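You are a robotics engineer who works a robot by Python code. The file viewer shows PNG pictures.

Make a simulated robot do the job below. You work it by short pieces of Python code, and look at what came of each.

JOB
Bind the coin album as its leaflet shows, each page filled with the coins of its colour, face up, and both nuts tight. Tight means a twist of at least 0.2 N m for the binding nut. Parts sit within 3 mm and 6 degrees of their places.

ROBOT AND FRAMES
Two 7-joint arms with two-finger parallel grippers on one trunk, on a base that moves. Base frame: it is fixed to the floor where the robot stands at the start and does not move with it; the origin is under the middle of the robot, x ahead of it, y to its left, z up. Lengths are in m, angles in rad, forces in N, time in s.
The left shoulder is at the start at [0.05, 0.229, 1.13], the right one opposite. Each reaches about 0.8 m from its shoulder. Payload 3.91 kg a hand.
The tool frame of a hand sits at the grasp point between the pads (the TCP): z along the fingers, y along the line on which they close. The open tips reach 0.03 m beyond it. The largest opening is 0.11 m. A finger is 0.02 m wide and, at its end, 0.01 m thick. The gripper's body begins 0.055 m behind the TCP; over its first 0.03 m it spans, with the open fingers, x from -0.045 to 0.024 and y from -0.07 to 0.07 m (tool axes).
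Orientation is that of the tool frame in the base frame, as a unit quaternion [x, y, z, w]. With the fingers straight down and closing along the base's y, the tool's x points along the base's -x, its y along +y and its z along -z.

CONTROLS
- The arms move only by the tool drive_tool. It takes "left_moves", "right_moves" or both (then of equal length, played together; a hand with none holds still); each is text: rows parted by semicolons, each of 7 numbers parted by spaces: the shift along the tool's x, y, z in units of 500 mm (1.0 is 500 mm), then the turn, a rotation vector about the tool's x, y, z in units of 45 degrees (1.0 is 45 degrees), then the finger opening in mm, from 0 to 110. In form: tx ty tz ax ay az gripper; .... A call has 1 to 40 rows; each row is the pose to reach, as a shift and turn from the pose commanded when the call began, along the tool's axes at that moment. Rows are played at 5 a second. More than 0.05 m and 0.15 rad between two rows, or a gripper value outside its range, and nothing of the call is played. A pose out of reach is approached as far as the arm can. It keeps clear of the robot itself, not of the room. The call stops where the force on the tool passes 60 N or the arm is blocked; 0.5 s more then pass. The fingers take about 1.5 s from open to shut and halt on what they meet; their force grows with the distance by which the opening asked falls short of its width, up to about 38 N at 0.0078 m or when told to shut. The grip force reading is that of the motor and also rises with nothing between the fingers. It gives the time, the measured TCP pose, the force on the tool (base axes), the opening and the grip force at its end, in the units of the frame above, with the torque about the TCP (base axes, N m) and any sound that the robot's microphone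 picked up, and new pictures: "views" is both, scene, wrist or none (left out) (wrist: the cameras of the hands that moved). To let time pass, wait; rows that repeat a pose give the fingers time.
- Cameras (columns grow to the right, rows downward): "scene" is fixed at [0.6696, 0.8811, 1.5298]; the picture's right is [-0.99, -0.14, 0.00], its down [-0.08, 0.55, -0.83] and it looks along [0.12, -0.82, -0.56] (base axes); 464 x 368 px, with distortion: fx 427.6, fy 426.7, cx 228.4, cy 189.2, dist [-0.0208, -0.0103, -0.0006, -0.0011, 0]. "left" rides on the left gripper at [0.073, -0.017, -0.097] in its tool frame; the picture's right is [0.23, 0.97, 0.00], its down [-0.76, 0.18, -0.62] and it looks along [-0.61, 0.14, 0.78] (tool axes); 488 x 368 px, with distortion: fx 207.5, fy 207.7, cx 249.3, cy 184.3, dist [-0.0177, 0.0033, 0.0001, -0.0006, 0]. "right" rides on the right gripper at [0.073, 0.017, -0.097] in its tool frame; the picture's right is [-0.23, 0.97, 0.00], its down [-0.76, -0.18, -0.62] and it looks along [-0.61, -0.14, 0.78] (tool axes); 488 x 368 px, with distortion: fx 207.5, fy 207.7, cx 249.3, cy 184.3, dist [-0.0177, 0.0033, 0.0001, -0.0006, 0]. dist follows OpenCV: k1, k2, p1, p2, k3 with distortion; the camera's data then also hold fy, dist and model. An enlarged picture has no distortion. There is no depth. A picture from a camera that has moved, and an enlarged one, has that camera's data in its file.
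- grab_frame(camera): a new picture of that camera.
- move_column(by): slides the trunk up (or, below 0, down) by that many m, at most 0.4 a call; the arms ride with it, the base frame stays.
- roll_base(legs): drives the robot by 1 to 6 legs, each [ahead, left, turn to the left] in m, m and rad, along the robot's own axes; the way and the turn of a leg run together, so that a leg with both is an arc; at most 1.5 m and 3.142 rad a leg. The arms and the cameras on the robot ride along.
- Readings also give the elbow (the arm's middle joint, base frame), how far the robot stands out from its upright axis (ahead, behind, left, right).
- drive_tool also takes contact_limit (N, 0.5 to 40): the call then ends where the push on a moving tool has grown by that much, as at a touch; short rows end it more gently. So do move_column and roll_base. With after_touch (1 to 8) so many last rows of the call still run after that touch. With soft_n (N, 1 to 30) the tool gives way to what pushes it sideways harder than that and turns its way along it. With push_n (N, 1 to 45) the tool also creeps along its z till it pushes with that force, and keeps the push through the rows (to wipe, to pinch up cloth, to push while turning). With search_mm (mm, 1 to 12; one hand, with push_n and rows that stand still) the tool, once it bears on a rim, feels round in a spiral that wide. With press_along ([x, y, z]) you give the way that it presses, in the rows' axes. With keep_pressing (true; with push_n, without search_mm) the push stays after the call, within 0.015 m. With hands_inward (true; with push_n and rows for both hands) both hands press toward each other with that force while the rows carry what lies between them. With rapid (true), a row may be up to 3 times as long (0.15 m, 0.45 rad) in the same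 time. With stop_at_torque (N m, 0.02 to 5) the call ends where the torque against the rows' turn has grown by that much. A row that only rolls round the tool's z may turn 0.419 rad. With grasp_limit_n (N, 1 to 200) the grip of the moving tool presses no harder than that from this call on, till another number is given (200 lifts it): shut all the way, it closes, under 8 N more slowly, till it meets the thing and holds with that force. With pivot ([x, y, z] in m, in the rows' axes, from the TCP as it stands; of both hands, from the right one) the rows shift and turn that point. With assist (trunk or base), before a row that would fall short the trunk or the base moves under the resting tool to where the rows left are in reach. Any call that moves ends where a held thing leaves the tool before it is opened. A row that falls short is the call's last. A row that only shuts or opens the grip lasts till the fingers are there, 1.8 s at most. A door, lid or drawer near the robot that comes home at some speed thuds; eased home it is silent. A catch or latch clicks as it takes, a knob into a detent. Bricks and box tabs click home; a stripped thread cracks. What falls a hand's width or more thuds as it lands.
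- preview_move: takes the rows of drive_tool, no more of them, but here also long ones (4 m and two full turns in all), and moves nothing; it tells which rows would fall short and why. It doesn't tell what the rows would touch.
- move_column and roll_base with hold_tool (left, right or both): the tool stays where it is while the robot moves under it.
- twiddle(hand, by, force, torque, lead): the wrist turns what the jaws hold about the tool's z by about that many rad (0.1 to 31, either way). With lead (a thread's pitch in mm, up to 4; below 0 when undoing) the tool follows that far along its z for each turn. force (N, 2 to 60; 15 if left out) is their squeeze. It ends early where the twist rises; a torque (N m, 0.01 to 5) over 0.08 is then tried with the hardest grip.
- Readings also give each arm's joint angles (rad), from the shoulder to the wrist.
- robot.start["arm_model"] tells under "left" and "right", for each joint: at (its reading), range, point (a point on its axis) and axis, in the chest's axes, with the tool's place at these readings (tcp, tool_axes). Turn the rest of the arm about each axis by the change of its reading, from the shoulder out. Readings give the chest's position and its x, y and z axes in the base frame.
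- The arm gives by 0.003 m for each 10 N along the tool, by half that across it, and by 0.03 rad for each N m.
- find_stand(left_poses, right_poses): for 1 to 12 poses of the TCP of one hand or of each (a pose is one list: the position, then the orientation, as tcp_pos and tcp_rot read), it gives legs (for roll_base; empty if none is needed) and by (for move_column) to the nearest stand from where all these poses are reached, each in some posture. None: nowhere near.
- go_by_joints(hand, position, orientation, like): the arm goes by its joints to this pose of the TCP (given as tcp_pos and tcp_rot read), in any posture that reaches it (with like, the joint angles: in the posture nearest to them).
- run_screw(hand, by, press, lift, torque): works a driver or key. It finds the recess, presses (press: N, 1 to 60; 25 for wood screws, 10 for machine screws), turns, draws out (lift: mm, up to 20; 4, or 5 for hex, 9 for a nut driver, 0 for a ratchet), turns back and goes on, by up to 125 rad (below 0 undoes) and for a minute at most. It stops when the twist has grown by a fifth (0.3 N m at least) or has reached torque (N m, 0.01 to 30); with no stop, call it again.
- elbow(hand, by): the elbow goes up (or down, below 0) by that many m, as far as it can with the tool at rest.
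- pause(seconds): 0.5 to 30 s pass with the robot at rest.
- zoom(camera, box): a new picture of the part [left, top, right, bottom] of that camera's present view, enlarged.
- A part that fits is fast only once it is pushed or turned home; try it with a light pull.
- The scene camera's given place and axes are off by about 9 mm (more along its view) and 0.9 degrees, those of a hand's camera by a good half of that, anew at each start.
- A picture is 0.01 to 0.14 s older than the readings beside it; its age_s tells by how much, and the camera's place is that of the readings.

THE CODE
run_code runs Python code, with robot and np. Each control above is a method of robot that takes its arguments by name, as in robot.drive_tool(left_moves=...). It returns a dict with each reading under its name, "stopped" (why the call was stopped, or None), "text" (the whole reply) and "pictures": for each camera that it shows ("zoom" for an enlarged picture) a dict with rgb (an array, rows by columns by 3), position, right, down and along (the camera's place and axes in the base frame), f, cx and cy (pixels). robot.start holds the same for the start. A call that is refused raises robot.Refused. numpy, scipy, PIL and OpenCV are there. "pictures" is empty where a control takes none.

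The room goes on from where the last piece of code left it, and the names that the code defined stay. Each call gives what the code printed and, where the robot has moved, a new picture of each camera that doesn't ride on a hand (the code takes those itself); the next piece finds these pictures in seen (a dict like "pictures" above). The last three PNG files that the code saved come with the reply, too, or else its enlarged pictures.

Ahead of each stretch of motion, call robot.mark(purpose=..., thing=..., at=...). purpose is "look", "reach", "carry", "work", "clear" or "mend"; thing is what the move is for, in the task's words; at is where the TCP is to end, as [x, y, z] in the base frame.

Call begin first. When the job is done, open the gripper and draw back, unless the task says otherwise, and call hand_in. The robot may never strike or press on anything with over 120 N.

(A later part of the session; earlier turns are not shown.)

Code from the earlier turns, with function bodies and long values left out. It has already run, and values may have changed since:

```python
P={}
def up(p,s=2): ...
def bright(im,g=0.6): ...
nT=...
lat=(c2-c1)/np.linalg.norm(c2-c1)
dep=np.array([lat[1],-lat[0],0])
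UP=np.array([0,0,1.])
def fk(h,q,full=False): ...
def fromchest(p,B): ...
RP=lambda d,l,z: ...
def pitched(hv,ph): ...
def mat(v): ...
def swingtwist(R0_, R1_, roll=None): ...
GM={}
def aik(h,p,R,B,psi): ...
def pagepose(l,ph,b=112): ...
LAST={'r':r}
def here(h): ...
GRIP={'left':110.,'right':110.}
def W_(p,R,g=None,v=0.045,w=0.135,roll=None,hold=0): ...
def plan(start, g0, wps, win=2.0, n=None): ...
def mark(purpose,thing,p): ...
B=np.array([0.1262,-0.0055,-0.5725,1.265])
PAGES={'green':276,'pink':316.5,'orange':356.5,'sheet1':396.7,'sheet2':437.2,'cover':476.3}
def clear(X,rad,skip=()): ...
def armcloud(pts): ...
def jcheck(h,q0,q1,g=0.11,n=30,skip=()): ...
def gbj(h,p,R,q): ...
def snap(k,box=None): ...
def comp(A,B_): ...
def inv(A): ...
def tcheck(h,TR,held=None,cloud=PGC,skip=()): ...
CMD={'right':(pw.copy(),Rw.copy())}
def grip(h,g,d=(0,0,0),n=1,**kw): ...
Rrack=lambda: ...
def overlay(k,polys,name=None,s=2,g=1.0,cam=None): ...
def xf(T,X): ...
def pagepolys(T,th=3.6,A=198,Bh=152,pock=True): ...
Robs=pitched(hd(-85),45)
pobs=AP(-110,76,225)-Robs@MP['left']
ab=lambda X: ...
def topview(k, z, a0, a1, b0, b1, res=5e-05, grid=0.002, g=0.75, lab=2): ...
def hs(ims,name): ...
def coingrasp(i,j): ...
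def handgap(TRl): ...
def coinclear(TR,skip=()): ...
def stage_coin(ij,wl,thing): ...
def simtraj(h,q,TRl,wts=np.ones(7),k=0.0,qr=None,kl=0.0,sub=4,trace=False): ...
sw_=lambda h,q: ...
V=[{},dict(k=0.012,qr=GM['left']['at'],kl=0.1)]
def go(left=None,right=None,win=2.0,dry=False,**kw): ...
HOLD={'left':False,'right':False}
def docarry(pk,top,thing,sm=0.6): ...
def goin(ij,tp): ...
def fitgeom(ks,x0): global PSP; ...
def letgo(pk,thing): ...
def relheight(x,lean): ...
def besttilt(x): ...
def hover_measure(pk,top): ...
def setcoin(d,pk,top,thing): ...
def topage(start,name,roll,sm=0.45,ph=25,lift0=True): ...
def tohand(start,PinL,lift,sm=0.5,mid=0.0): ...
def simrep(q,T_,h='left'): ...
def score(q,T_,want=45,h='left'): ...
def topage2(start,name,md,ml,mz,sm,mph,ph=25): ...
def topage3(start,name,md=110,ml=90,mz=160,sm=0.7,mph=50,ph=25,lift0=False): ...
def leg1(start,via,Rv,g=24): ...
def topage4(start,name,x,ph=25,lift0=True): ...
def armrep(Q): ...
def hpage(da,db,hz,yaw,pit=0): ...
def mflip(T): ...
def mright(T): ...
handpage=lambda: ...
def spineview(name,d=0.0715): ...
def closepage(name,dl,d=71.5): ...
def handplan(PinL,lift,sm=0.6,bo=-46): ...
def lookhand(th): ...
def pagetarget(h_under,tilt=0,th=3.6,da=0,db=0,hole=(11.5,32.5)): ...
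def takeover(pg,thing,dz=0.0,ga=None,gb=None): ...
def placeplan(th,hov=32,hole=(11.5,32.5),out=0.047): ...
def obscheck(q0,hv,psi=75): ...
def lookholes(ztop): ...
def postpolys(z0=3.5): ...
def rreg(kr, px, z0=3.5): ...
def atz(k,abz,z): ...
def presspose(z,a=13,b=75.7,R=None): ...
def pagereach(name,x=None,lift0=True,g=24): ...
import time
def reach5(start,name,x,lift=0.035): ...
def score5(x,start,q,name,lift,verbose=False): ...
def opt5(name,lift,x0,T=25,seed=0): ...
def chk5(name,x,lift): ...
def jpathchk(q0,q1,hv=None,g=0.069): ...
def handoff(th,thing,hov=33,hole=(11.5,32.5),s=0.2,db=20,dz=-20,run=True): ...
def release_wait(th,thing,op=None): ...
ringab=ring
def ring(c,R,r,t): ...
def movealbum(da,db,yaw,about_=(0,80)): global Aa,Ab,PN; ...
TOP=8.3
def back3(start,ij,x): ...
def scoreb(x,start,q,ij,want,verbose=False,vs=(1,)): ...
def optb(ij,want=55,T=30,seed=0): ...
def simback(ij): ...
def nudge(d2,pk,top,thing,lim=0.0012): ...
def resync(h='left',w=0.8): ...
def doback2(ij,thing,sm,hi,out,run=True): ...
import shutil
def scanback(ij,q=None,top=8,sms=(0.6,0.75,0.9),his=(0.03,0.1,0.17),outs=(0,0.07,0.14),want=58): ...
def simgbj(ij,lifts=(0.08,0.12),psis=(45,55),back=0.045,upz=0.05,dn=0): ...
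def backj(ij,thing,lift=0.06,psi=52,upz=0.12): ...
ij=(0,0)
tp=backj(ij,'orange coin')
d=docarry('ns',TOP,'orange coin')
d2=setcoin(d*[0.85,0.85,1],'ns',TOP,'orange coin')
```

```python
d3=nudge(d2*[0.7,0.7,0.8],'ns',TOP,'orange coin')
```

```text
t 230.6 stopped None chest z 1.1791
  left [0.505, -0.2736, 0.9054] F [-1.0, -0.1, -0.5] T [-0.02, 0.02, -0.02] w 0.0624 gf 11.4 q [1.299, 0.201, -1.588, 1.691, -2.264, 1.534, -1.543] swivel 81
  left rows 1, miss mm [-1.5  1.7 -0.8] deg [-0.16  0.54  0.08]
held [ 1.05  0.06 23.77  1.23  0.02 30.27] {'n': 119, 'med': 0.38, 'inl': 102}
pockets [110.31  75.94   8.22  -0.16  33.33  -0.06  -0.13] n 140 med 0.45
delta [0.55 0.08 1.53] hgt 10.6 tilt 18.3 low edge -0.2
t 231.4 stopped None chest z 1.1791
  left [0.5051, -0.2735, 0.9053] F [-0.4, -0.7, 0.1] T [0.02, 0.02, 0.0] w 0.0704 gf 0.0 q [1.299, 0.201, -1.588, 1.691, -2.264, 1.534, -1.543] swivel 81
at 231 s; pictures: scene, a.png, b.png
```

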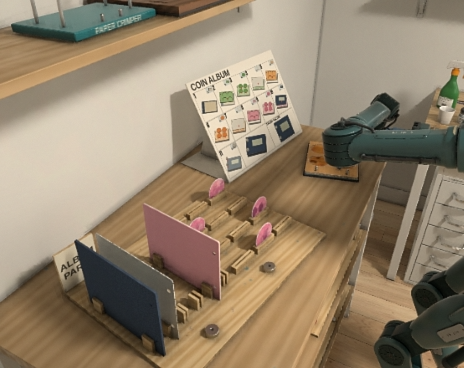

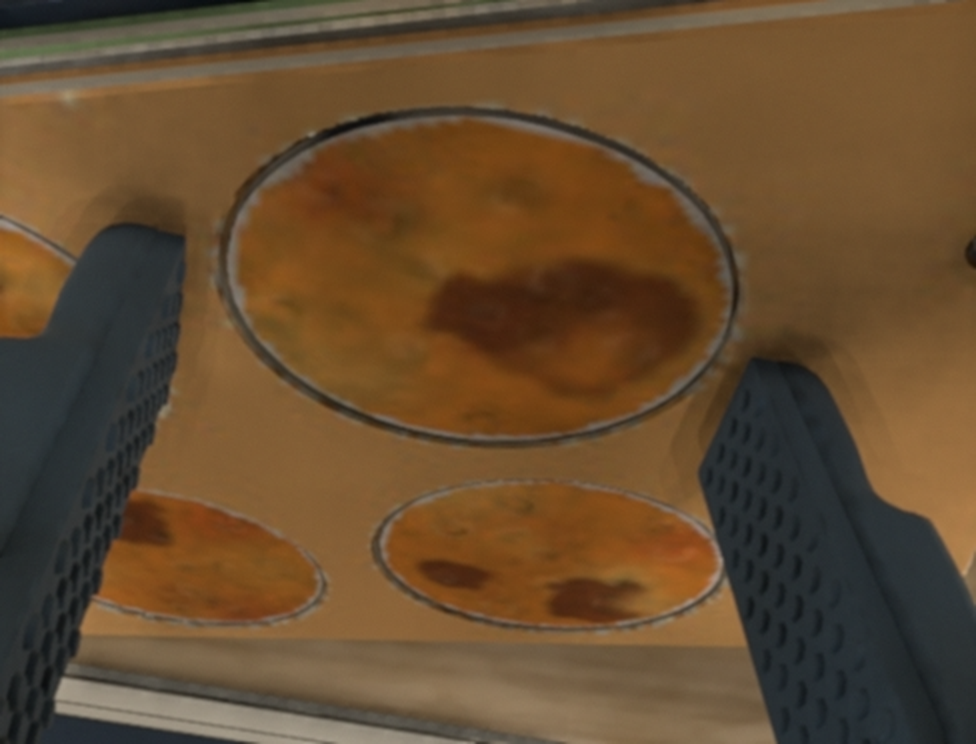

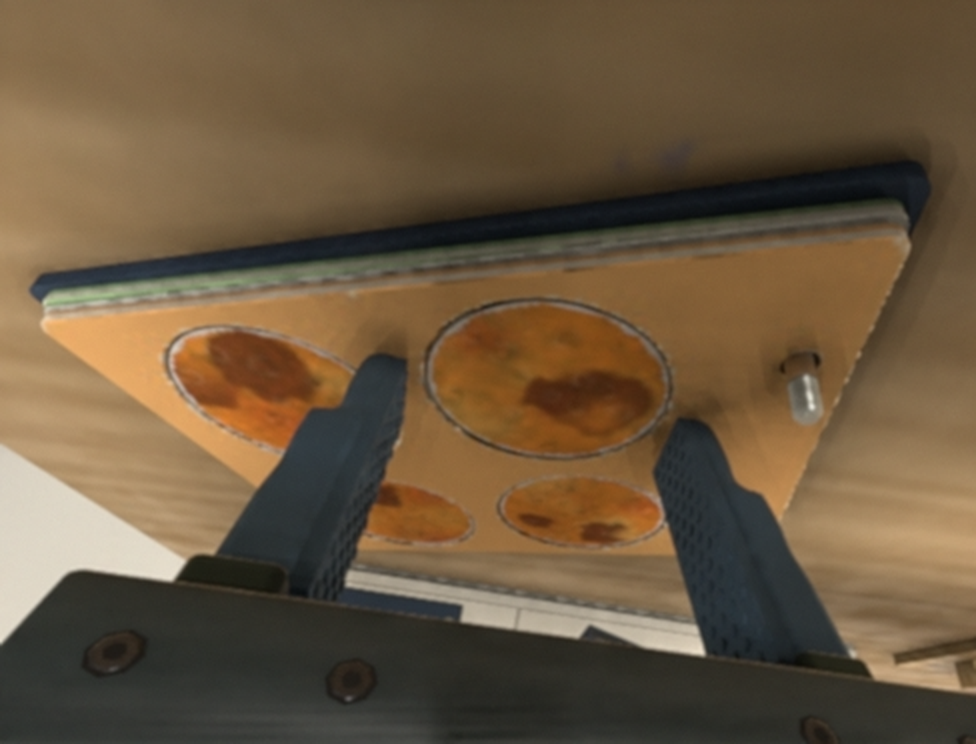

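```python
def reach5(start,name,x,lift=0.035):
    p0,R0_=start; p,R=pagepose(PAGES[name],10,115); pre=p-R[:,2]*0.062
    f,_,_=swingtwist(R0_,R,ROLL5); e=pre-dep*0.015-lat*0.045+UP*0.015
    a=p0+UP*lift; ws=[W_(p0+UP*0.018,R0_,None,v=0.02),W_(a,R0_,None,v=0.04)] if lift>0.04 else [W_(a,R0_,None,v=0.03)]
    for s,xx in ((0.33,x[:5]),(0.68,x[5:])):
        m=a+(e-a)*s+nT*xx[0]*0.1+UP*xx[1]*0.1
        ws.append(W_(m,mat(np.array(xx[2:5])*0.6)@f(s),24 if s>0.5 else (GRIP['left']+24)/2,w=0.145))
    return ws+[W_(e,pitched(dep,13),24,w=0.145),W_(pre,R,24)]
ROLL5=-1
f,sw,tw=swingtwist(CMD['left'][1],pagepose(440,10)[1],-1); print(np.degrees(np.linalg.norm(sw)),np.degrees(tw))
wl,TR=pagereach('sheet2')
X6=opt5('sheet2',0.05,[0,0.5,0,0,0,-0.3,0.4,0,0,0],T=60)
wl=chk5('sheet2',X6,0.05)
```

```text
55.66299756413764 -179.7154893304254
31 rows; every row is in reach
left hand (0.018, 'table', 0) wrist (0.109, 'table', 30)
gap 60 (np.float64(0.0746), (0, 1), 'box', 0, 'row', 21.0)
    swivel 145 marg 0.21(j4) q2max 2.14 q6min 0.08 [ 0.68  1.83 -1.68  1.2  -2.02 -0.95  0.74]
    swivel 147 marg 0.21(j4) q2max 2.15 q6min 0.13 [ 0.6   1.82 -1.63  1.2  -1.98 -0.97  0.73]
rows 28 sw 135 mg 0.00 q6 0.00 cl 0.015 cw 0.089 jl 12.7 [ 1.06  1.85 -1.9   1.2  -2.21 -0.86  0.81]
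539 45.9 [ 1.21  0.38  2.75 -0.55 -2.41 -1.26 -0.62 -2.94  0.59  1.02]
rows 28 sw -144 mg 0.00 q6 1.54 cl 0.027 cw 0.044 jl 14.8 [-1.15  2.22 -0.95  1.42 -2.86  2.01 -2.  ]
28 rows; left hand would fall short: row 15, 16, 17, 18, 19, 20, 21, 22, 23, 24, 25, 26, 27 (row 15: joint 3, 5 at its end (1 is at the shoulder); short by 0.03 m and 0.105 rad; another posture of the arm reaches the last pose; with assist the robot looks for a place from which the rows are in reach)
left hand (0.03, 'table', 14) wrist (0.098, 'table', 14)
gap 61 (np.float64(0.0606), (1, 0), 'box', 1, 'row', 12.0)
    swivel -144 marg 0.00(j1) q2max 2.54 q6min 1.54 [-1.15  2.22 -0.95  1.41 -2.86  2.01 -2.  ]
    swivel -144 marg 0.00(j1) q2max 2.53 q6min 1.54 [-1.15  2.22 -0.95  1.42 -2.86  2.01 -2.  ]
[[0.507, -0.276, 0.911], [0.517, -0.266, 0.952], [0.561, -0.224, 0.97], [0.609, -0.179, 0.984], [0.656, -0.134, 0.997], [0.693, -0.085, 1.006], [0.672, -0.015, 0.992], [0.638, 0.06, 0.973], [0.604, 0.135, 0.954], [0.573, 0.209, 0.936], [0.604, 0.272, 0.947], [0.668, 0.329, 0.972], [0.732, 0.386, 0.997], [0.786, 0.436, 0.997]]
grasp [-1.15  2.28 -0.94  1.33 -2.86  1.97 -2.02]
    swivel 173 marg 0.00(j1) q2max 2.57 q6min 1.97 [-1.15  2.57 -0.16  2.51 -2.86  2.01 -1.06]
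    swivel 174 marg 0.00(j1) q2max 2.57 q6min 1.97 [-1.15  2.57 -0.17  2.51 -2.86  2.01 -1.07]
arm (0.109, 'table') max step [0.82 0.55 0.79 0.35 0.23 0.24 0.84]
at 231 s; pictures: scene
```

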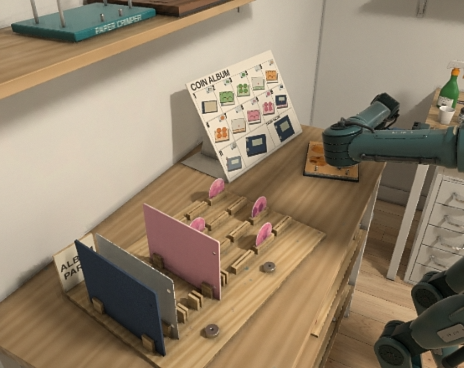

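```python
def reach6(start,name,x,lift=0.05):
    p0,R0_=start; p,R=pagepose(PAGES[name],10,115); pre=p-R[:,2]*0.062
    f,_,_=swingtwist(R0_,R,ROLL5); e=pre-dep*0.015-lat*0.045+UP*0.015
    a=p0+UP*lift; ws=[W_(p0+UP*0.018,R0_,None,v=0.02),W_(a,f(0.03),None,v=0.04)] if lift>0.04 else ([W_(a,R0_,None,v=0.03)] if lift>0 else [])
    for s,xx,fr in ((0.33,x[:5],x[10]),(0.68,x[5:10],x[11])):
        m=a+(e-a)*s+nT*xx[0]*0.1+UP*xx[1]*0.1
        ws.append(W_(m,mat(np.array(xx[2:5])*0.5)@f(np.clip(s+0.3*fr,0,1)),24 if s>0.5 else (GRIP['left']+24)/2,w=0.145))
    return ws+[W_(e,pitched(dep,13),24,w=0.145),W_(pre,R,24)]
def score6(x,start,q,name,lift,verbose=False):
    wl=reach6(start,name,x,lift); T_=plan(start,GRIP['left'],wl); Q=simtraj('left',q,T_,sub=1,trace=True,**V[1]); rg=GM['left']['rg']
    mg=np.minimum(Q-rg[:,0],rg[:,1]-Q).min(); q6=np.abs(Q[:,5]).min(); sw=sw_('left',Q[-1])
    cl=min(clear(np.array([p+R[:,2]*0.03,p,p-R[:,2]*0.06]),0.04)[0] for p,R,g in T_[4:-3:2]); cw=min(clear(np.array([p-R[:,2]*s for s in(0.09,0.14,0.19)]),0.07)[0] for p,R,g in T_[3:-3:2])
    jl=np.abs(np.diff(Q,axis=0)).sum(); stp=np.abs(np.diff(Q,axis=0)).max()
    sc=len(T_)+0.1*max(0,abs(sw-65)-15)+100*max(0,0.18-mg)+40*max(0,0.28-q6)+500*max(0,0.02-cl)+500*max(0,0.02-cw)+0.4*jl+30*max(0,stp-0.28)+0.15*np.sum(np.square(x))
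    if verbose: print('rows',len(T_),'sw %.0f mg %.2f q6 %.2f cl %.3f cw %.3f jl %.1f step %.2f'%(sw,mg,q6,cl,cw,jl,stp),Q[-1].round(2))
    return sc
def opt6(name,lift,seeds,T=40,seed=0):
    rs=np.random.RandomState(seed); q=LAST['r']['left_joint angles']; st=CMD['left']
    pop=[(score6(np.array(x,float),st,q,name,lift),np.array(x,float)) for x in seeds]; t0=time.time(); n=0
    while time.time()-t0<T:
        pop.sort(key=lambda t:t[0]); fr=(time.time()-t0)/T; m=max(1,int(round(len(seeds)*(1-fr*1.4)))); i=rs.randint(m)
        x=pop[i][1]+rs.randn(12)*rs.choice([0.12,0.3,0.6])*(rs.rand(12)<0.5); sc=score6(x,st,q,name,lift); n+=1
        if sc<pop[i][0]: pop[i]=(sc,x)
    pop.sort(key=lambda t:t[0]); sb,b=pop[0]; print(n,[round(p[0],1) for p in pop],b.round(2)); score6(b,st,q,name,lift,True); return b
def chk6(name,x,lift):
    wl=reach6(CMD['left'],name,x,lift); TR=go(left=wl,dry=True); tcheck('left',TR['left'][2:]); print('gap',handgap(TR['left']),coinclear(TR['left'])); qs=simrep(LAST['r']['left_joint angles'],TR['left'])
    print([(a[0].round(2).tolist()) for a in TR['left'][::2]])
    g=pagepose(PAGES[name],10,114); PinLx=comp(inv(g),(RP(71.5,PAGES[name],0.3),Rrack())); T_=plan(g,2,tohand(g,PinLx,0.198,0.6))
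    for q in qs[1:]:
        qf=simtraj('left',q,plan((wl[-1]['p'],wl[-1]['R']),24,[W_(*g)]),sub=2); print('grasp',qf.round(2)); simrep(qf,T_)
    Q=simtraj('left',LAST['r']['left_joint angles'],TR['left'],sub=2,trace=True); print('arm',min((clear(armcloud(fromchest(fk('left',q,True)[2],B)),0.06) for q in Q),key=lambda t:t[0]),'max step',np.abs(np.diff(Q,axis=0)).max(0).round(2))
    return wl
X6=opt6('sheet2',0.05,[[0.3,1.2,0,0,0,0,1,0,0,0,1.2,1],[0,0.5,0,0,0,-0.5,0.3,0,0,0,0.6,0.5],[0,0.5,0.3,0.2,-0.8,-0.5,0.3,0.1,0.4,-0.3,0.5,0.5],[0.5,1.5,0,0,0,0.3,1.3,0,0,0,1.8,1]],T=100)
wl=chk6('sheet2',X6,0.05)
```

```text
911 [np.float64(33.1), np.float64(34.0), np.float64(36.8), np.float64(72.1)] [ 0.22  0.18  0.34  0.83 -0.5  -0.51  1.66 -0.57  0.68 -0.39 -0.19 -0.27]
rows 28 sw 77 mg 0.18 q6 0.57 cl 0.020 cw 0.100 jl 10.7 step 0.17 [ 2.29  2.15 -2.19  1.2  -0.48  0.73 -1.55]
28 rows; every row is in reach
left hand (0.03, 'sheet2', 25) wrist (0.109, 'table', 25)
gap 61 (np.float64(0.1226), (1, 0), 'box', 0, 'row', 8.0)
    swivel 78 marg 0.18(j4) q2max 2.29 q6min 0.56 [ 2.27  2.14 -2.19  1.2  -0.44  0.72 -1.57]
    swivel 75 marg 0.18(j4) q2max 2.29 q6min 0.58 [ 2.31  2.16 -2.19  1.2  -0.51  0.73 -1.53]
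[[0.51, -0.28, 0.91], [0.52, -0.26, 0.95], [0.55, -0.18, 0.97], [0.59, -0.1, 0.98], [0.61, -0.04, 1.0], [0.62, 0.02, 1.04], [0.62, 0.07, 1.07], [0.62, 0.12, 1.1], [0.63, 0.18, 1.14], [0.64, 0.23, 1.14], [0.68, 0.28, 1.1], [0.71, 0.34, 1.06], [0.75, 0.39, 1.03], [0.79, 0.44, 1.0]]
grasp [ 2.56  2.04 -2.45  1.06 -0.47  0.68 -1.58]
    swivel 116 marg 0.00(j3) q2max 2.03 q6min 0.32 [ 1.88  1.11 -2.44  2.04  1.33  0.58 -1.5 ]
    swivel 112 marg 0.02(j3) q2max 2.03 q6min 0.33 [ 1.79  1.15 -2.32  2.04  1.28  0.53 -1.47]
arm (0.112, 'table') max step [0.15 0.16 0.11 0.17 0.13 0.11 0.08]
at 231 s; pictures: scene
```

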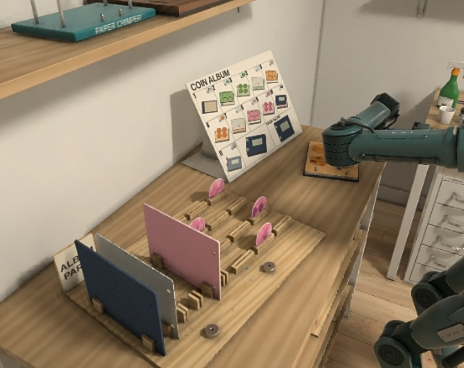

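```python
mark('reach','grey sheet',pagepose(PAGES['sheet2'],10,114)[0])
r=go(left=wl); k=spineview('sheet2')
snap('s_or',[290,125,400,195]); up(P['s_or']).save('c.png')
```

```text
t 237.5 stopped None chest z 1.178
  left [0.7911, 0.4446, 0.9943] F [-0.1, 0.6, 0.4] T [0.02, 0.0, -0.04] w 0.0243 gf 0.1 q [2.217, 2.133, -2.176, 1.213, -0.401, 0.714, -1.587] swivel 80
  left rows 28, miss mm [-1.2  2.6  0.5] deg [ 0.01  0.18 -0.11]
hand [  8.6 441.7 126.3] cmd [ 10.9 440.  125.8]
at 237 s; pictures: scene, a.png, b.png, c.png
```

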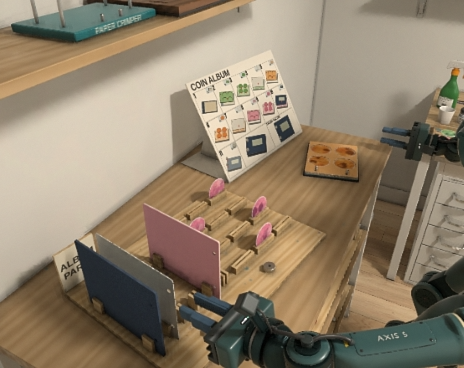

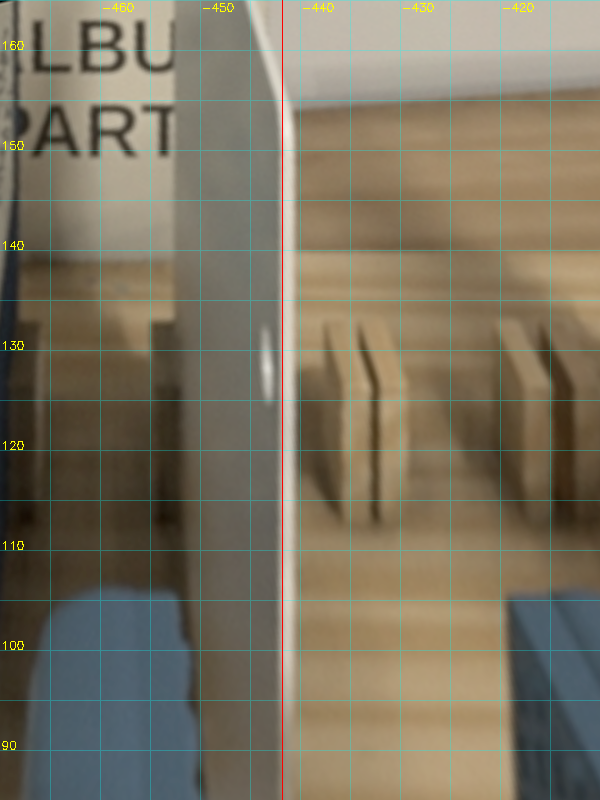

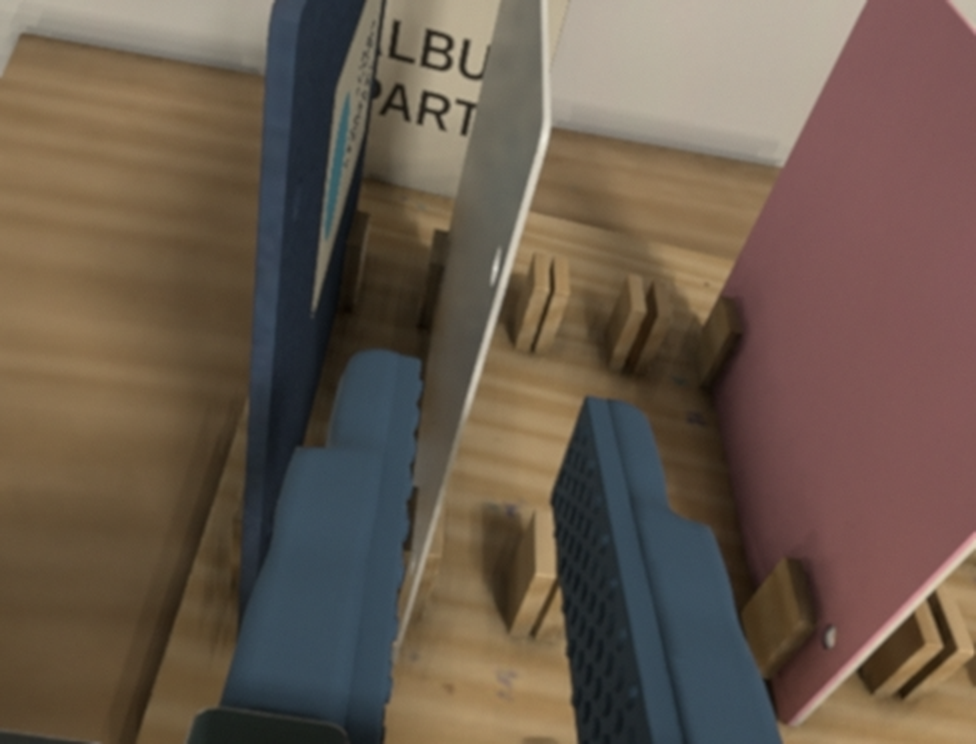

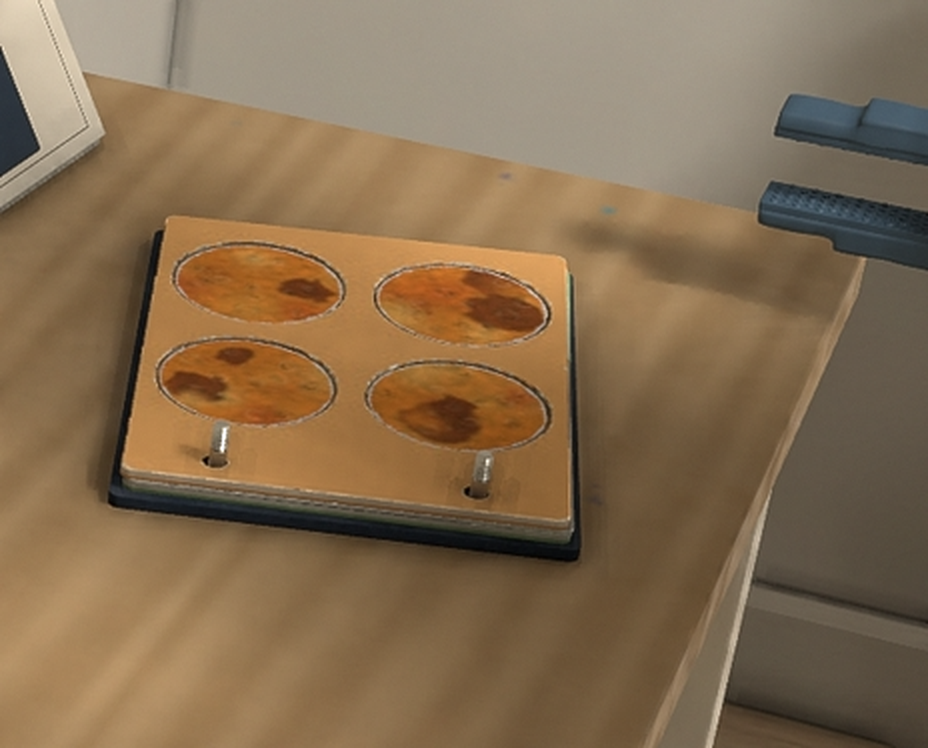

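```python
p,R=pagepose(440.2,10,114)
r=go(left=[W_(p,R,24,v=0.02)],win=1.5); k=spineview('sheet2')
```

```text
t 238.8 stopped None chest z 1.1831
  left [0.8454, 0.4164, 0.9823] F [0.2, 0.2, 0.5] T [-0.02, 0.04, 0.01] w 0.0243 gf 0.0 q [2.506, 2.021, -2.454, 1.065, -0.394, 0.672, -1.616] swivel 79
  left rows 5, miss mm [-0.9  2.3  0.6] deg [ 0.09  0.23 -0.09]
hand [ 70.1 441.8 114.6] cmd [ 72.  440.2 114. ]
at 239 s; pictures: scene, a.png, b.png
```

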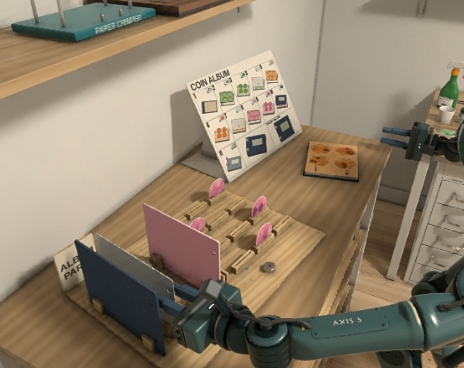

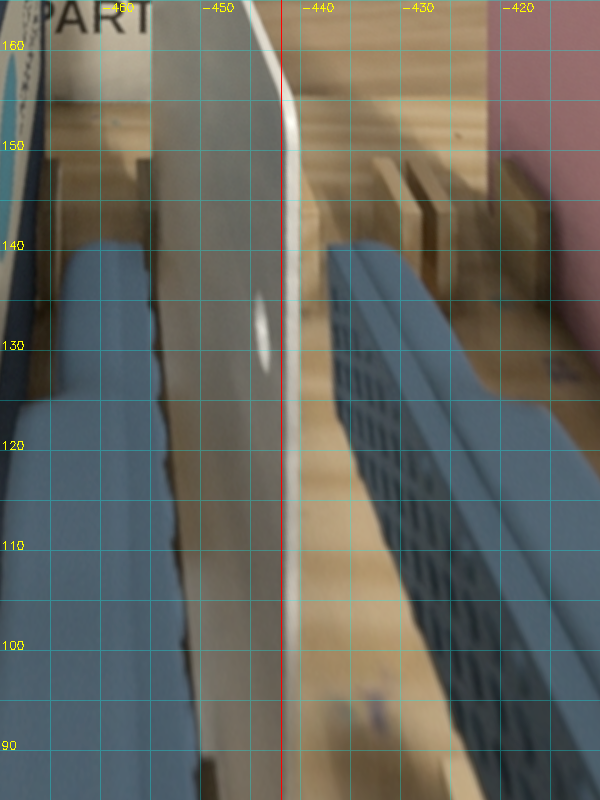

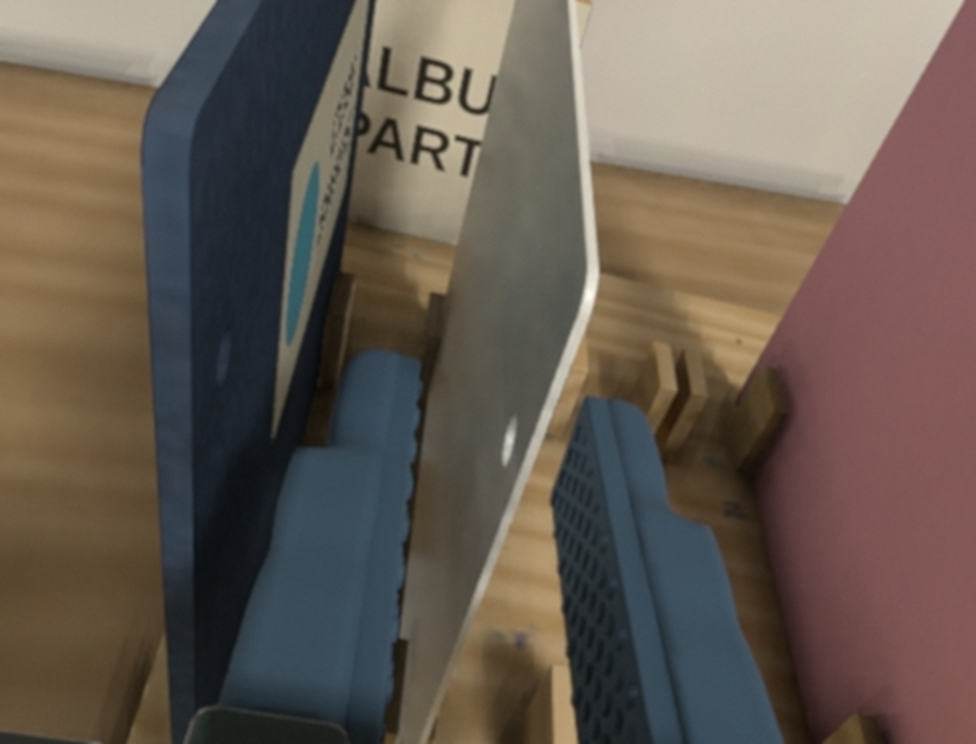

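```python
PinL=closepage('sheet2',-0.8)
wl,wr=handplan(PinL,0.198)
```

```text
t 240.0 stopped None chest z 1.1831
  left [0.8456, 0.4138, 0.9821] F [0.5, -0.4, 1.0] T [0.04, 0.04, 0.02] w 0.0005 gf 37.3 q [2.498, 2.025, -2.447, 1.075, -0.396, 0.667, -1.614] swivel 79
[ 68.7 440.3 114.8]
24 rows; every row is in reach
left hand (0.02, 'cover', 0) wrist (0.09, 'cover', 0)
  held [(5, 'board'), (18, 'board'), (37, 'cover'), (37, 'cover'), (37, 'cover'), (38, 'cover'), (62, 'cover'), (57, 'pink'), (30, 'pink'), (42, 'pink'), (84, 'pink'), (121, 'pink'), (130, (0, 1)), (134, (0, 1)), (138, (1, 0)), (148, (1, 0)), (156, 'leaflet'), (145, 'leaflet'), (138, 'leaflet'), (131, 'leaflet'), (125, 'leaflet'), (124, 'leaflet'), (126, 'leaflet'), (128, 'leaflet')]
right hand (0.034, 'table', 0) wrist (0.098, 'table', 0)
    swivel 115 marg 0.01(j3) q2max 2.02 q6min 0.33 [ 1.87  1.12 -2.42  2.04  1.31  0.57 -1.49]
    swivel 111 marg 0.09(j3) q2max 2.02 q6min 0.33 [ 1.76  1.16 -2.28  2.04  1.25  0.51 -1.45]
    swivel 87 marg 0.00(j7) q2max 1.01 q6min 1.33 [ 1.3   0.37 -1.95  2.37 -0.52 -1.56 -3.  ]
    swivel 87 marg 0.00(j7) q2max 1.02 q6min 1.32 [ 1.31  0.37 -1.96  2.37 -0.52 -1.56 -3.  ]
page-right [239, 188, 142, 99, 63, 36, 25, 23]
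at 240 s; pictures: scene
```

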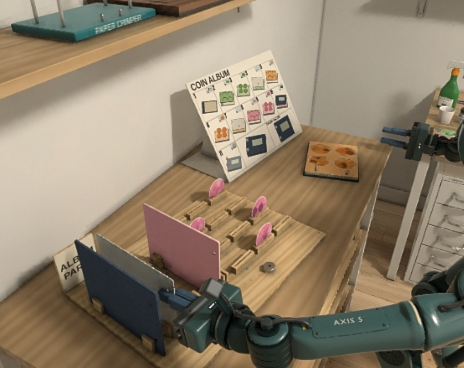

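```python
mark('carry','grey sheet',wl[-1]['p']); r=go(left=wl,right=wr)
pg,k=lookhand(1.2)
```

```text
t 245.3 stopped None chest z 1.1792
  left [0.6083, -0.1252, 1.0451] F [-0.1, 0.0, -0.9] T [0.07, -0.01, 0.04] w 0.0005 gf 37.7 q [1.609, 1.213, -2.087, 2.053, 1.157, 0.435, -1.391] swivel 106
  right [0.4566, -0.1723, 1.0442] F [-0.6, -0.9, 0.5] T [0.01, -0.01, 0.03] w 0.0257 gf 0.1 q [1.457, 0.295, -2.068, 2.361, -0.445, -1.635, -2.866] swivel 97
  left rows 24, miss mm [0.3 2.4 0.9] deg [ 0.13  0.52 -0.01]
  right rows 24, miss mm [ 1.3 -0.6  1.9] deg [-0.22  0.32 -0.3 ]
right tcp in page [ 14.1 -45.6  -0.3] page vs plan [0.3 2.4 1.8] [ 0.1  0.5 -0. ]
at 245 s; pictures: scene, a.png, b.png
```

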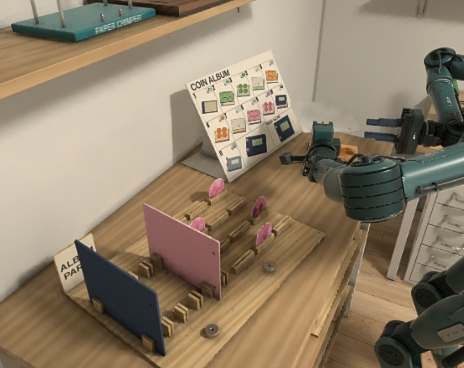

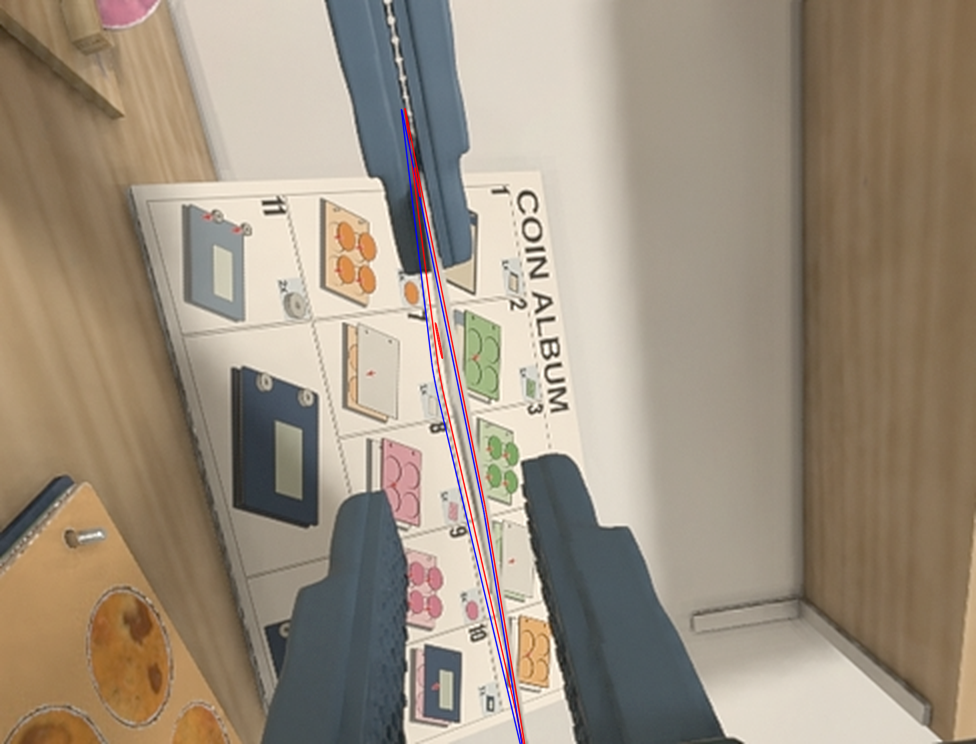

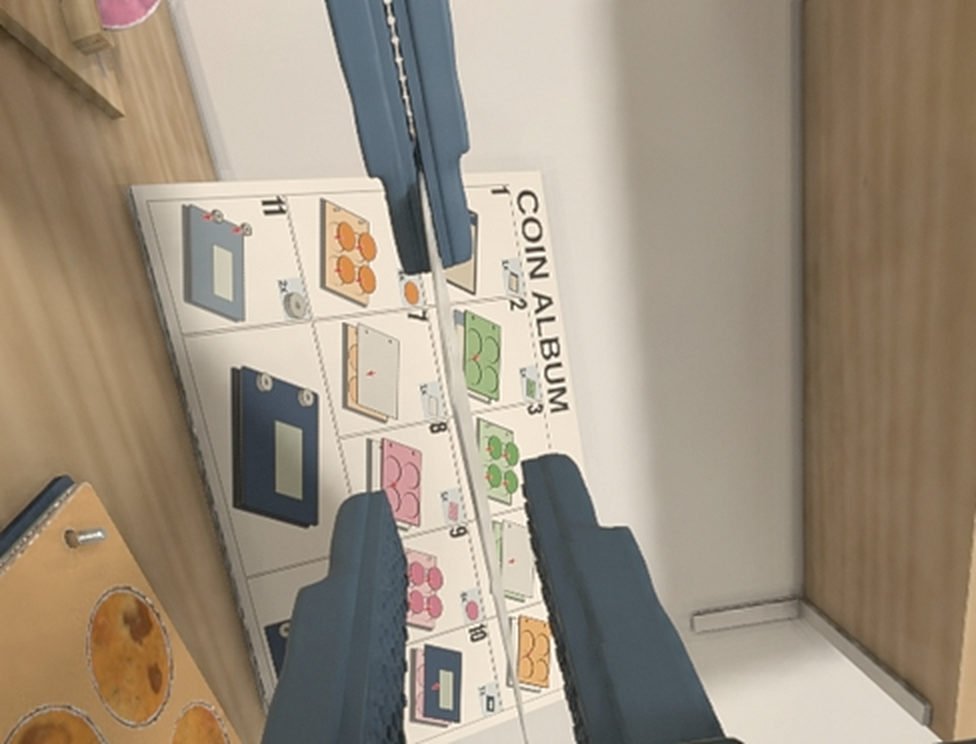

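```python
PinR=takeover(pg,'grey sheet',dz=2.3)
print((comp(inv(comp(here('left'),PinL)),here('right'))[0]*1000).round(1))
```

```text
t 246.3 stopped None chest z 1.1776
  right [0.4915, -0.1713, 1.0458] F [0.5, -0.2, 0.0] T [0.03, -0.04, 0.02] w 0.0228 gf 0.2 q [1.506, 0.257, -2.039, 2.258, -0.37, -1.557, -2.82] swivel 99
  right rows 4, miss mm [ 2.1  0.1 -0. ] deg [-0.25  0.38 -0.25]
[ 20.2 -10.8   0.5]
at 246 s; pictures: scene, b.png, a.png
```

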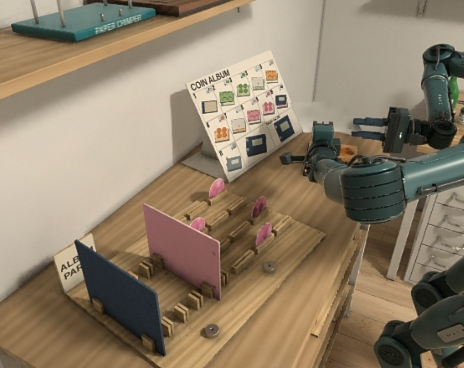

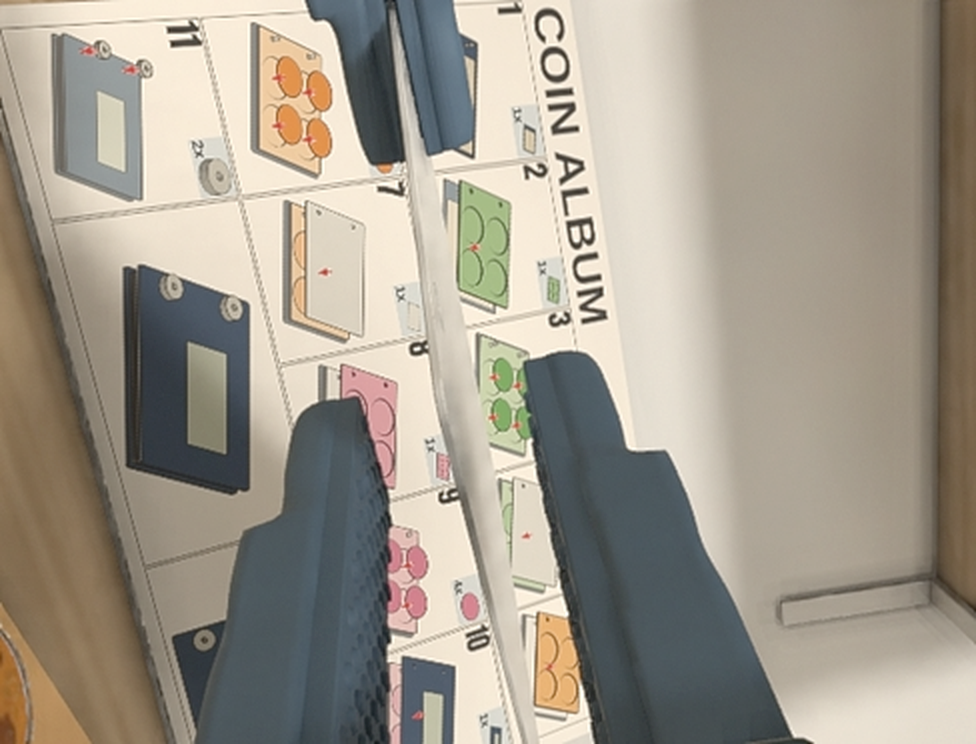

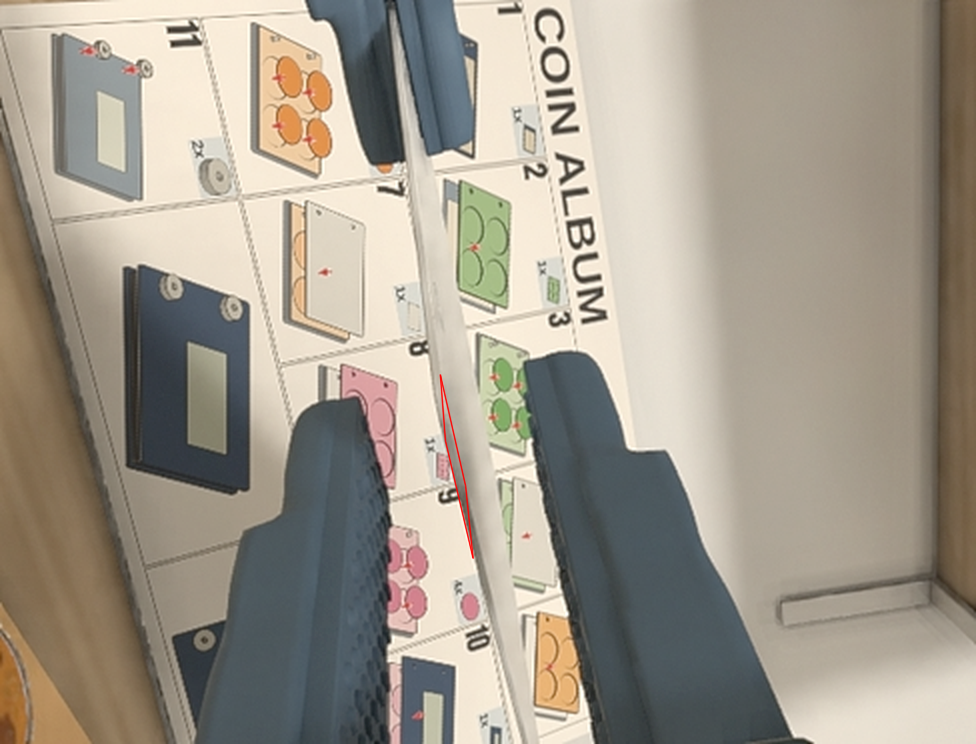

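```python
r=grip('right',0,n=3); HOLD['right']=True; GRIP['right']=1.0; print(r['left_wrist_force'],r['right_wrist_force'])
assert np.linalg.norm(r['right_wrist_force'])<8
hv=handoff(1.2,'grey sheet')
q1=aik('left',pobs,Robs,B,92)[0]; jpathchk(LAST['r']['left_joint angles'],q1,hv)
```

```text
t 247.5 stopped None chest z 1.1776
  right [0.4915, -0.1711, 1.0459] F [-0.4, 1.1, 1.3] T [0.09, -0.03, 0.03] w 0.0001 gf 37.7 q [1.504, 0.257, -2.039, 2.258, -0.37, -1.557, -2.82] swivel 99
[0.2, 0.8, -0.4] [-0.4, 1.1, 1.3]
15 rows; every row is in reach
page-left [3, 4, 8, 11, 11, 12, 33, 60, 86, 110, 124, 130, 135, 139, 141]
t 251.8 stopped None chest z 1.1776
  left [0.6265, -0.0767, 1.0253] F [0.0, -0.3, -0.4] T [-0.03, -0.04, 0.03] w 0.0685 gf 0.0 q [1.754, 1.356, -2.211, 2.047, 0.651, 0.351, -1.208] swivel 106
  right [0.4649, -0.2242, 0.8975] F [0.2, 1.0, 0.3] T [0.04, 0.06, -0.01] w 0.0001 gf 38.0 q [1.168, 0.225, -2.243, 1.953, -0.613, -1.78, -2.66] swivel 95
  left rows 15, miss mm [-0.6  1.8  0.8] deg [-0.06  0.67  0.33]
  right rows 15, miss mm [ 0.6 -0.1  0.8] deg [ 0.2   0.42 -0.35]
left hand (0.06, 'table', np.float64(0.73)) arm (0.102, (0, 1), np.float64(0.0)) dev 0.052 len 0.21
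    [([-138, 137, 163], 143), ([-123, 99, 163], 131), ([-114, 64, 155], 120), ([-111, 37, 141], 104), ([-112, 21, 124], 75), ([-112, 18, 108], 52), ([-109, 26, 97], 49), ([-102, 43, 94], 68), ([-90, 65, 104], 81)] joint way 6.0
at 252 s; pictures: scene, b.png
```

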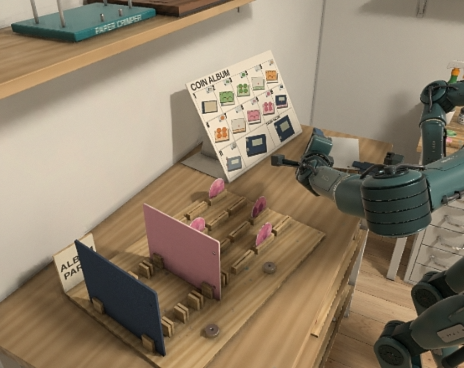

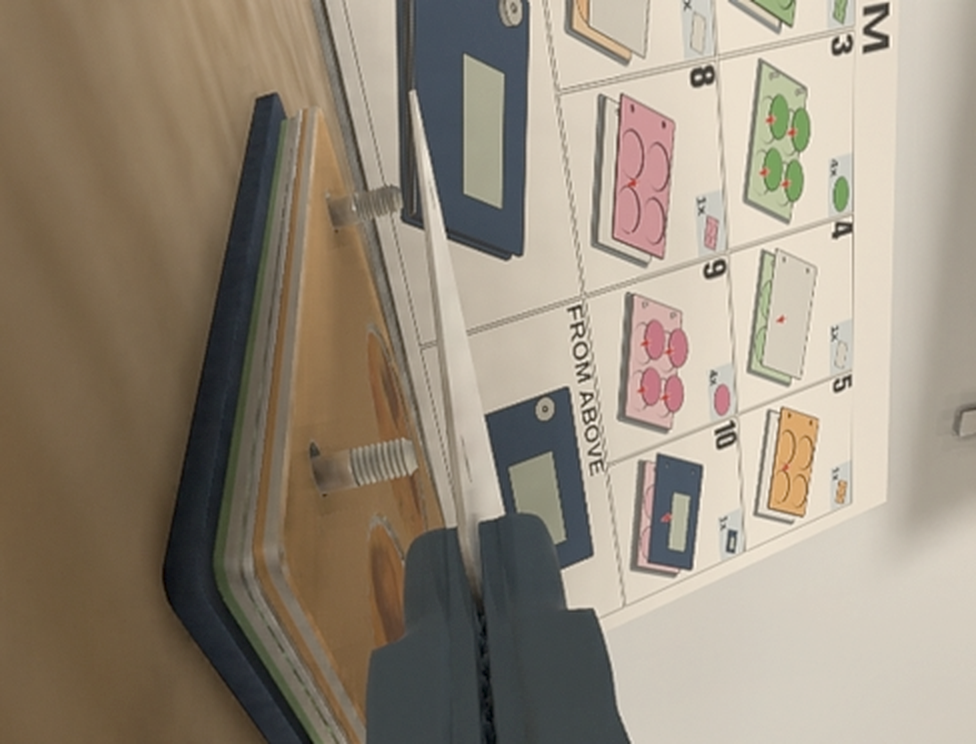

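```python
mark('look','grey sheet holes and posts',pobs)
r=gbj('left',pobs,Robs,q1); CMD['left']=(pobs,Robs)
k,kr=lookholes(34)
overlay(k+'a',postpolys(9.3),'b.png',g=0.75)
snap(kr+'b',[192,120,262,190]); bright(up(P[kr+'b']),0.7).save('a.png')
hs([topview(k+'c',33,0,24,18,44),topview(k+'b',33,0,24,108,134),topview(k+'c',9.3,0,16,18,44),topview(k+'b',9.3,0,16,108,134)],'c.png')
```

```text
t 255.6 stopped None chest z 1.1764
  left [0.5511, -0.1211, 0.9676] F [0.1, 1.4, -0.1] T [-0.03, 0.03, -0.03] w 0.0685 gf 0.0 q [1.375, 1.138, -1.634, 2.26, -2.046, 0.681, 0.363] swivel 92
  miss mm [ 1.2 -0.1 -0.9] deg [-0.11 -0.05  0.02] like [ 1.36  1.14 -1.63  2.26 -2.06  0.68  0.37]
at 256 s; pictures: scene, b.png, a.png, c.png
```

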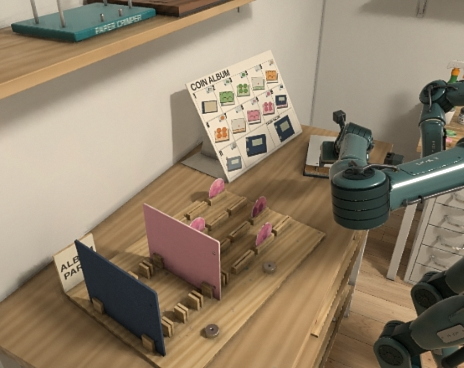

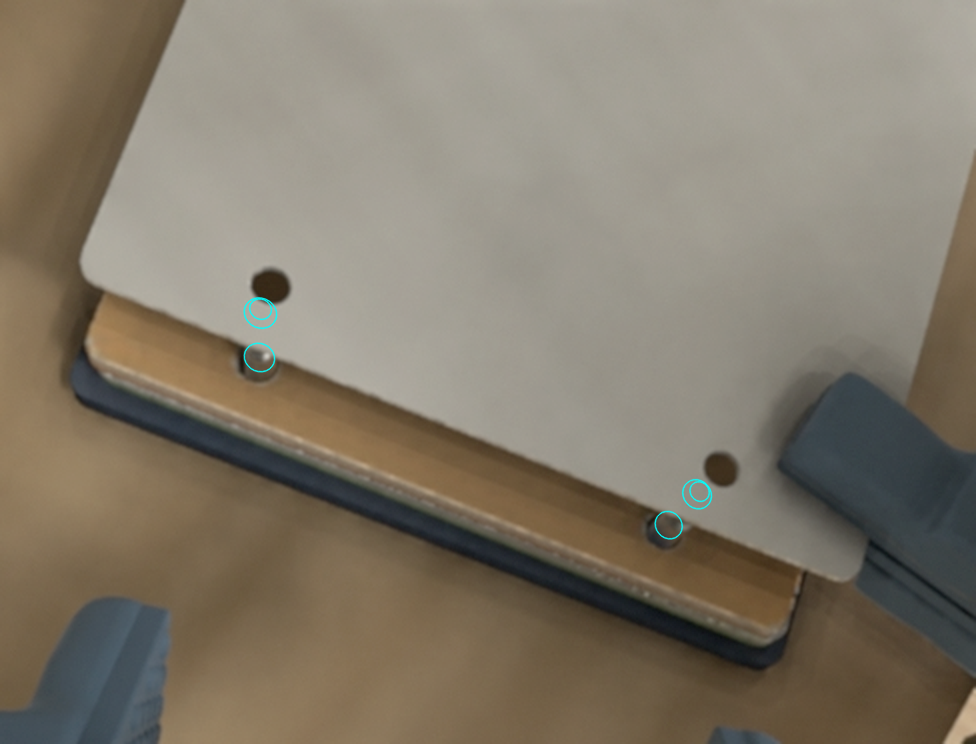

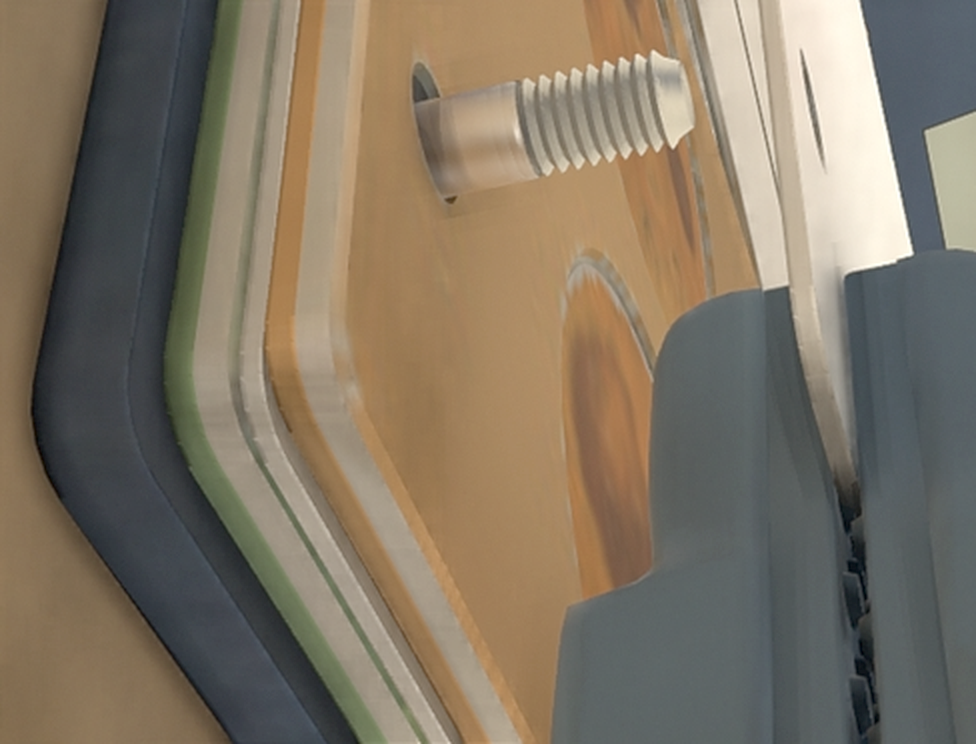

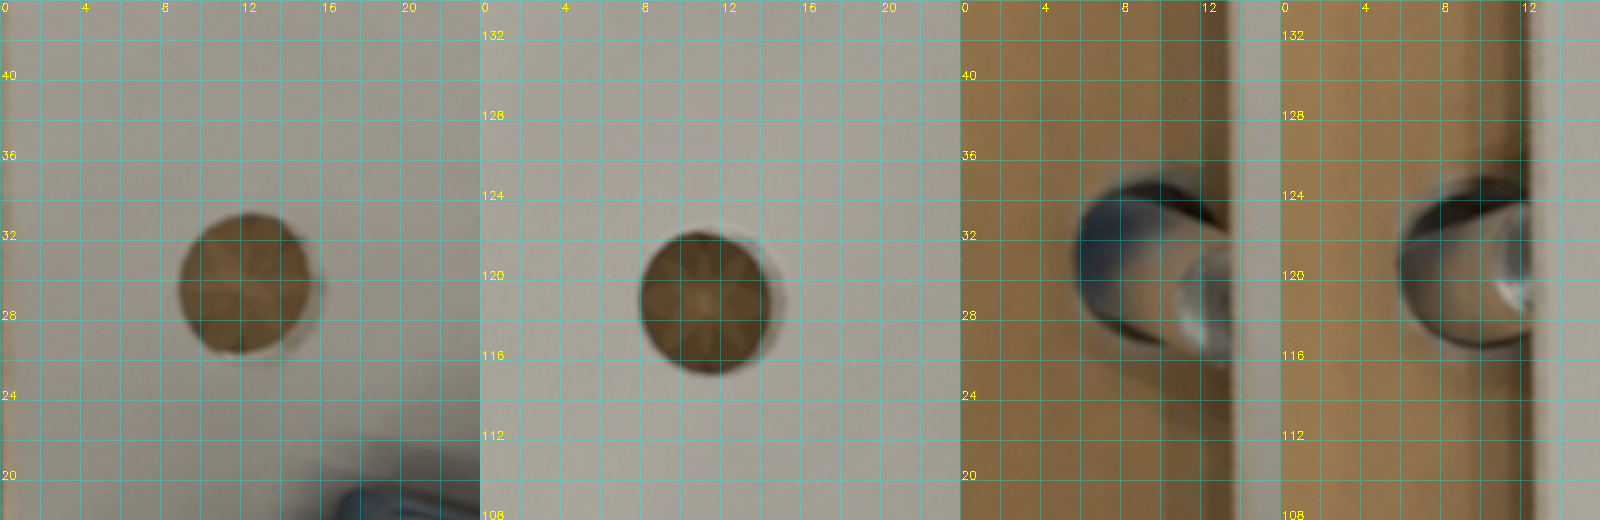

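```python
pg=rreg(kr+'a',[(416,456),(319,469),(401,200),(333,214)],z0=9.2)
Hh=[ab(x) for x in xf(pg,np.array([[0.0115,0.0325,0.0006],[0.0115,0.1225,0.0006]]))]; print(np.round(Hh,1))
hn=atz(k+'c',(12.6,29.7,33),Hh[0][2]); hf=atz(k+'b',(11.6,118.8,33),Hh[1][2]); print(hn.round(2),hf.round(2),np.linalg.norm(hn-hf).round(2))
im=overlay(kr+'a',pagepolys(pg,1.2,200,155,pock=False)[:2]+postpolys(9.2)+[ringab(hn+[1.2,0.2,0])],'a.png',g=0.75)
im=overlay(kr+'b',postpolys(9.2)+[ringab(hn+[1.2,0.2,0])],'b.png',g=0.75)
```

```text
reg [-0.2 -1.  -1.4] [-0.    0.05 -0.15] res [-1.  -3.6  1.2  4.1 -0.3 -2.3 -0.2  1.7]
[[ 10.5  30.1  33.4]
 [ 11.  120.1  32.6]]
[12.31 29.83 33.44] [ 11.86 118.88  32.59] 89.06
at 256 s; pictures: a.png, b.png
```

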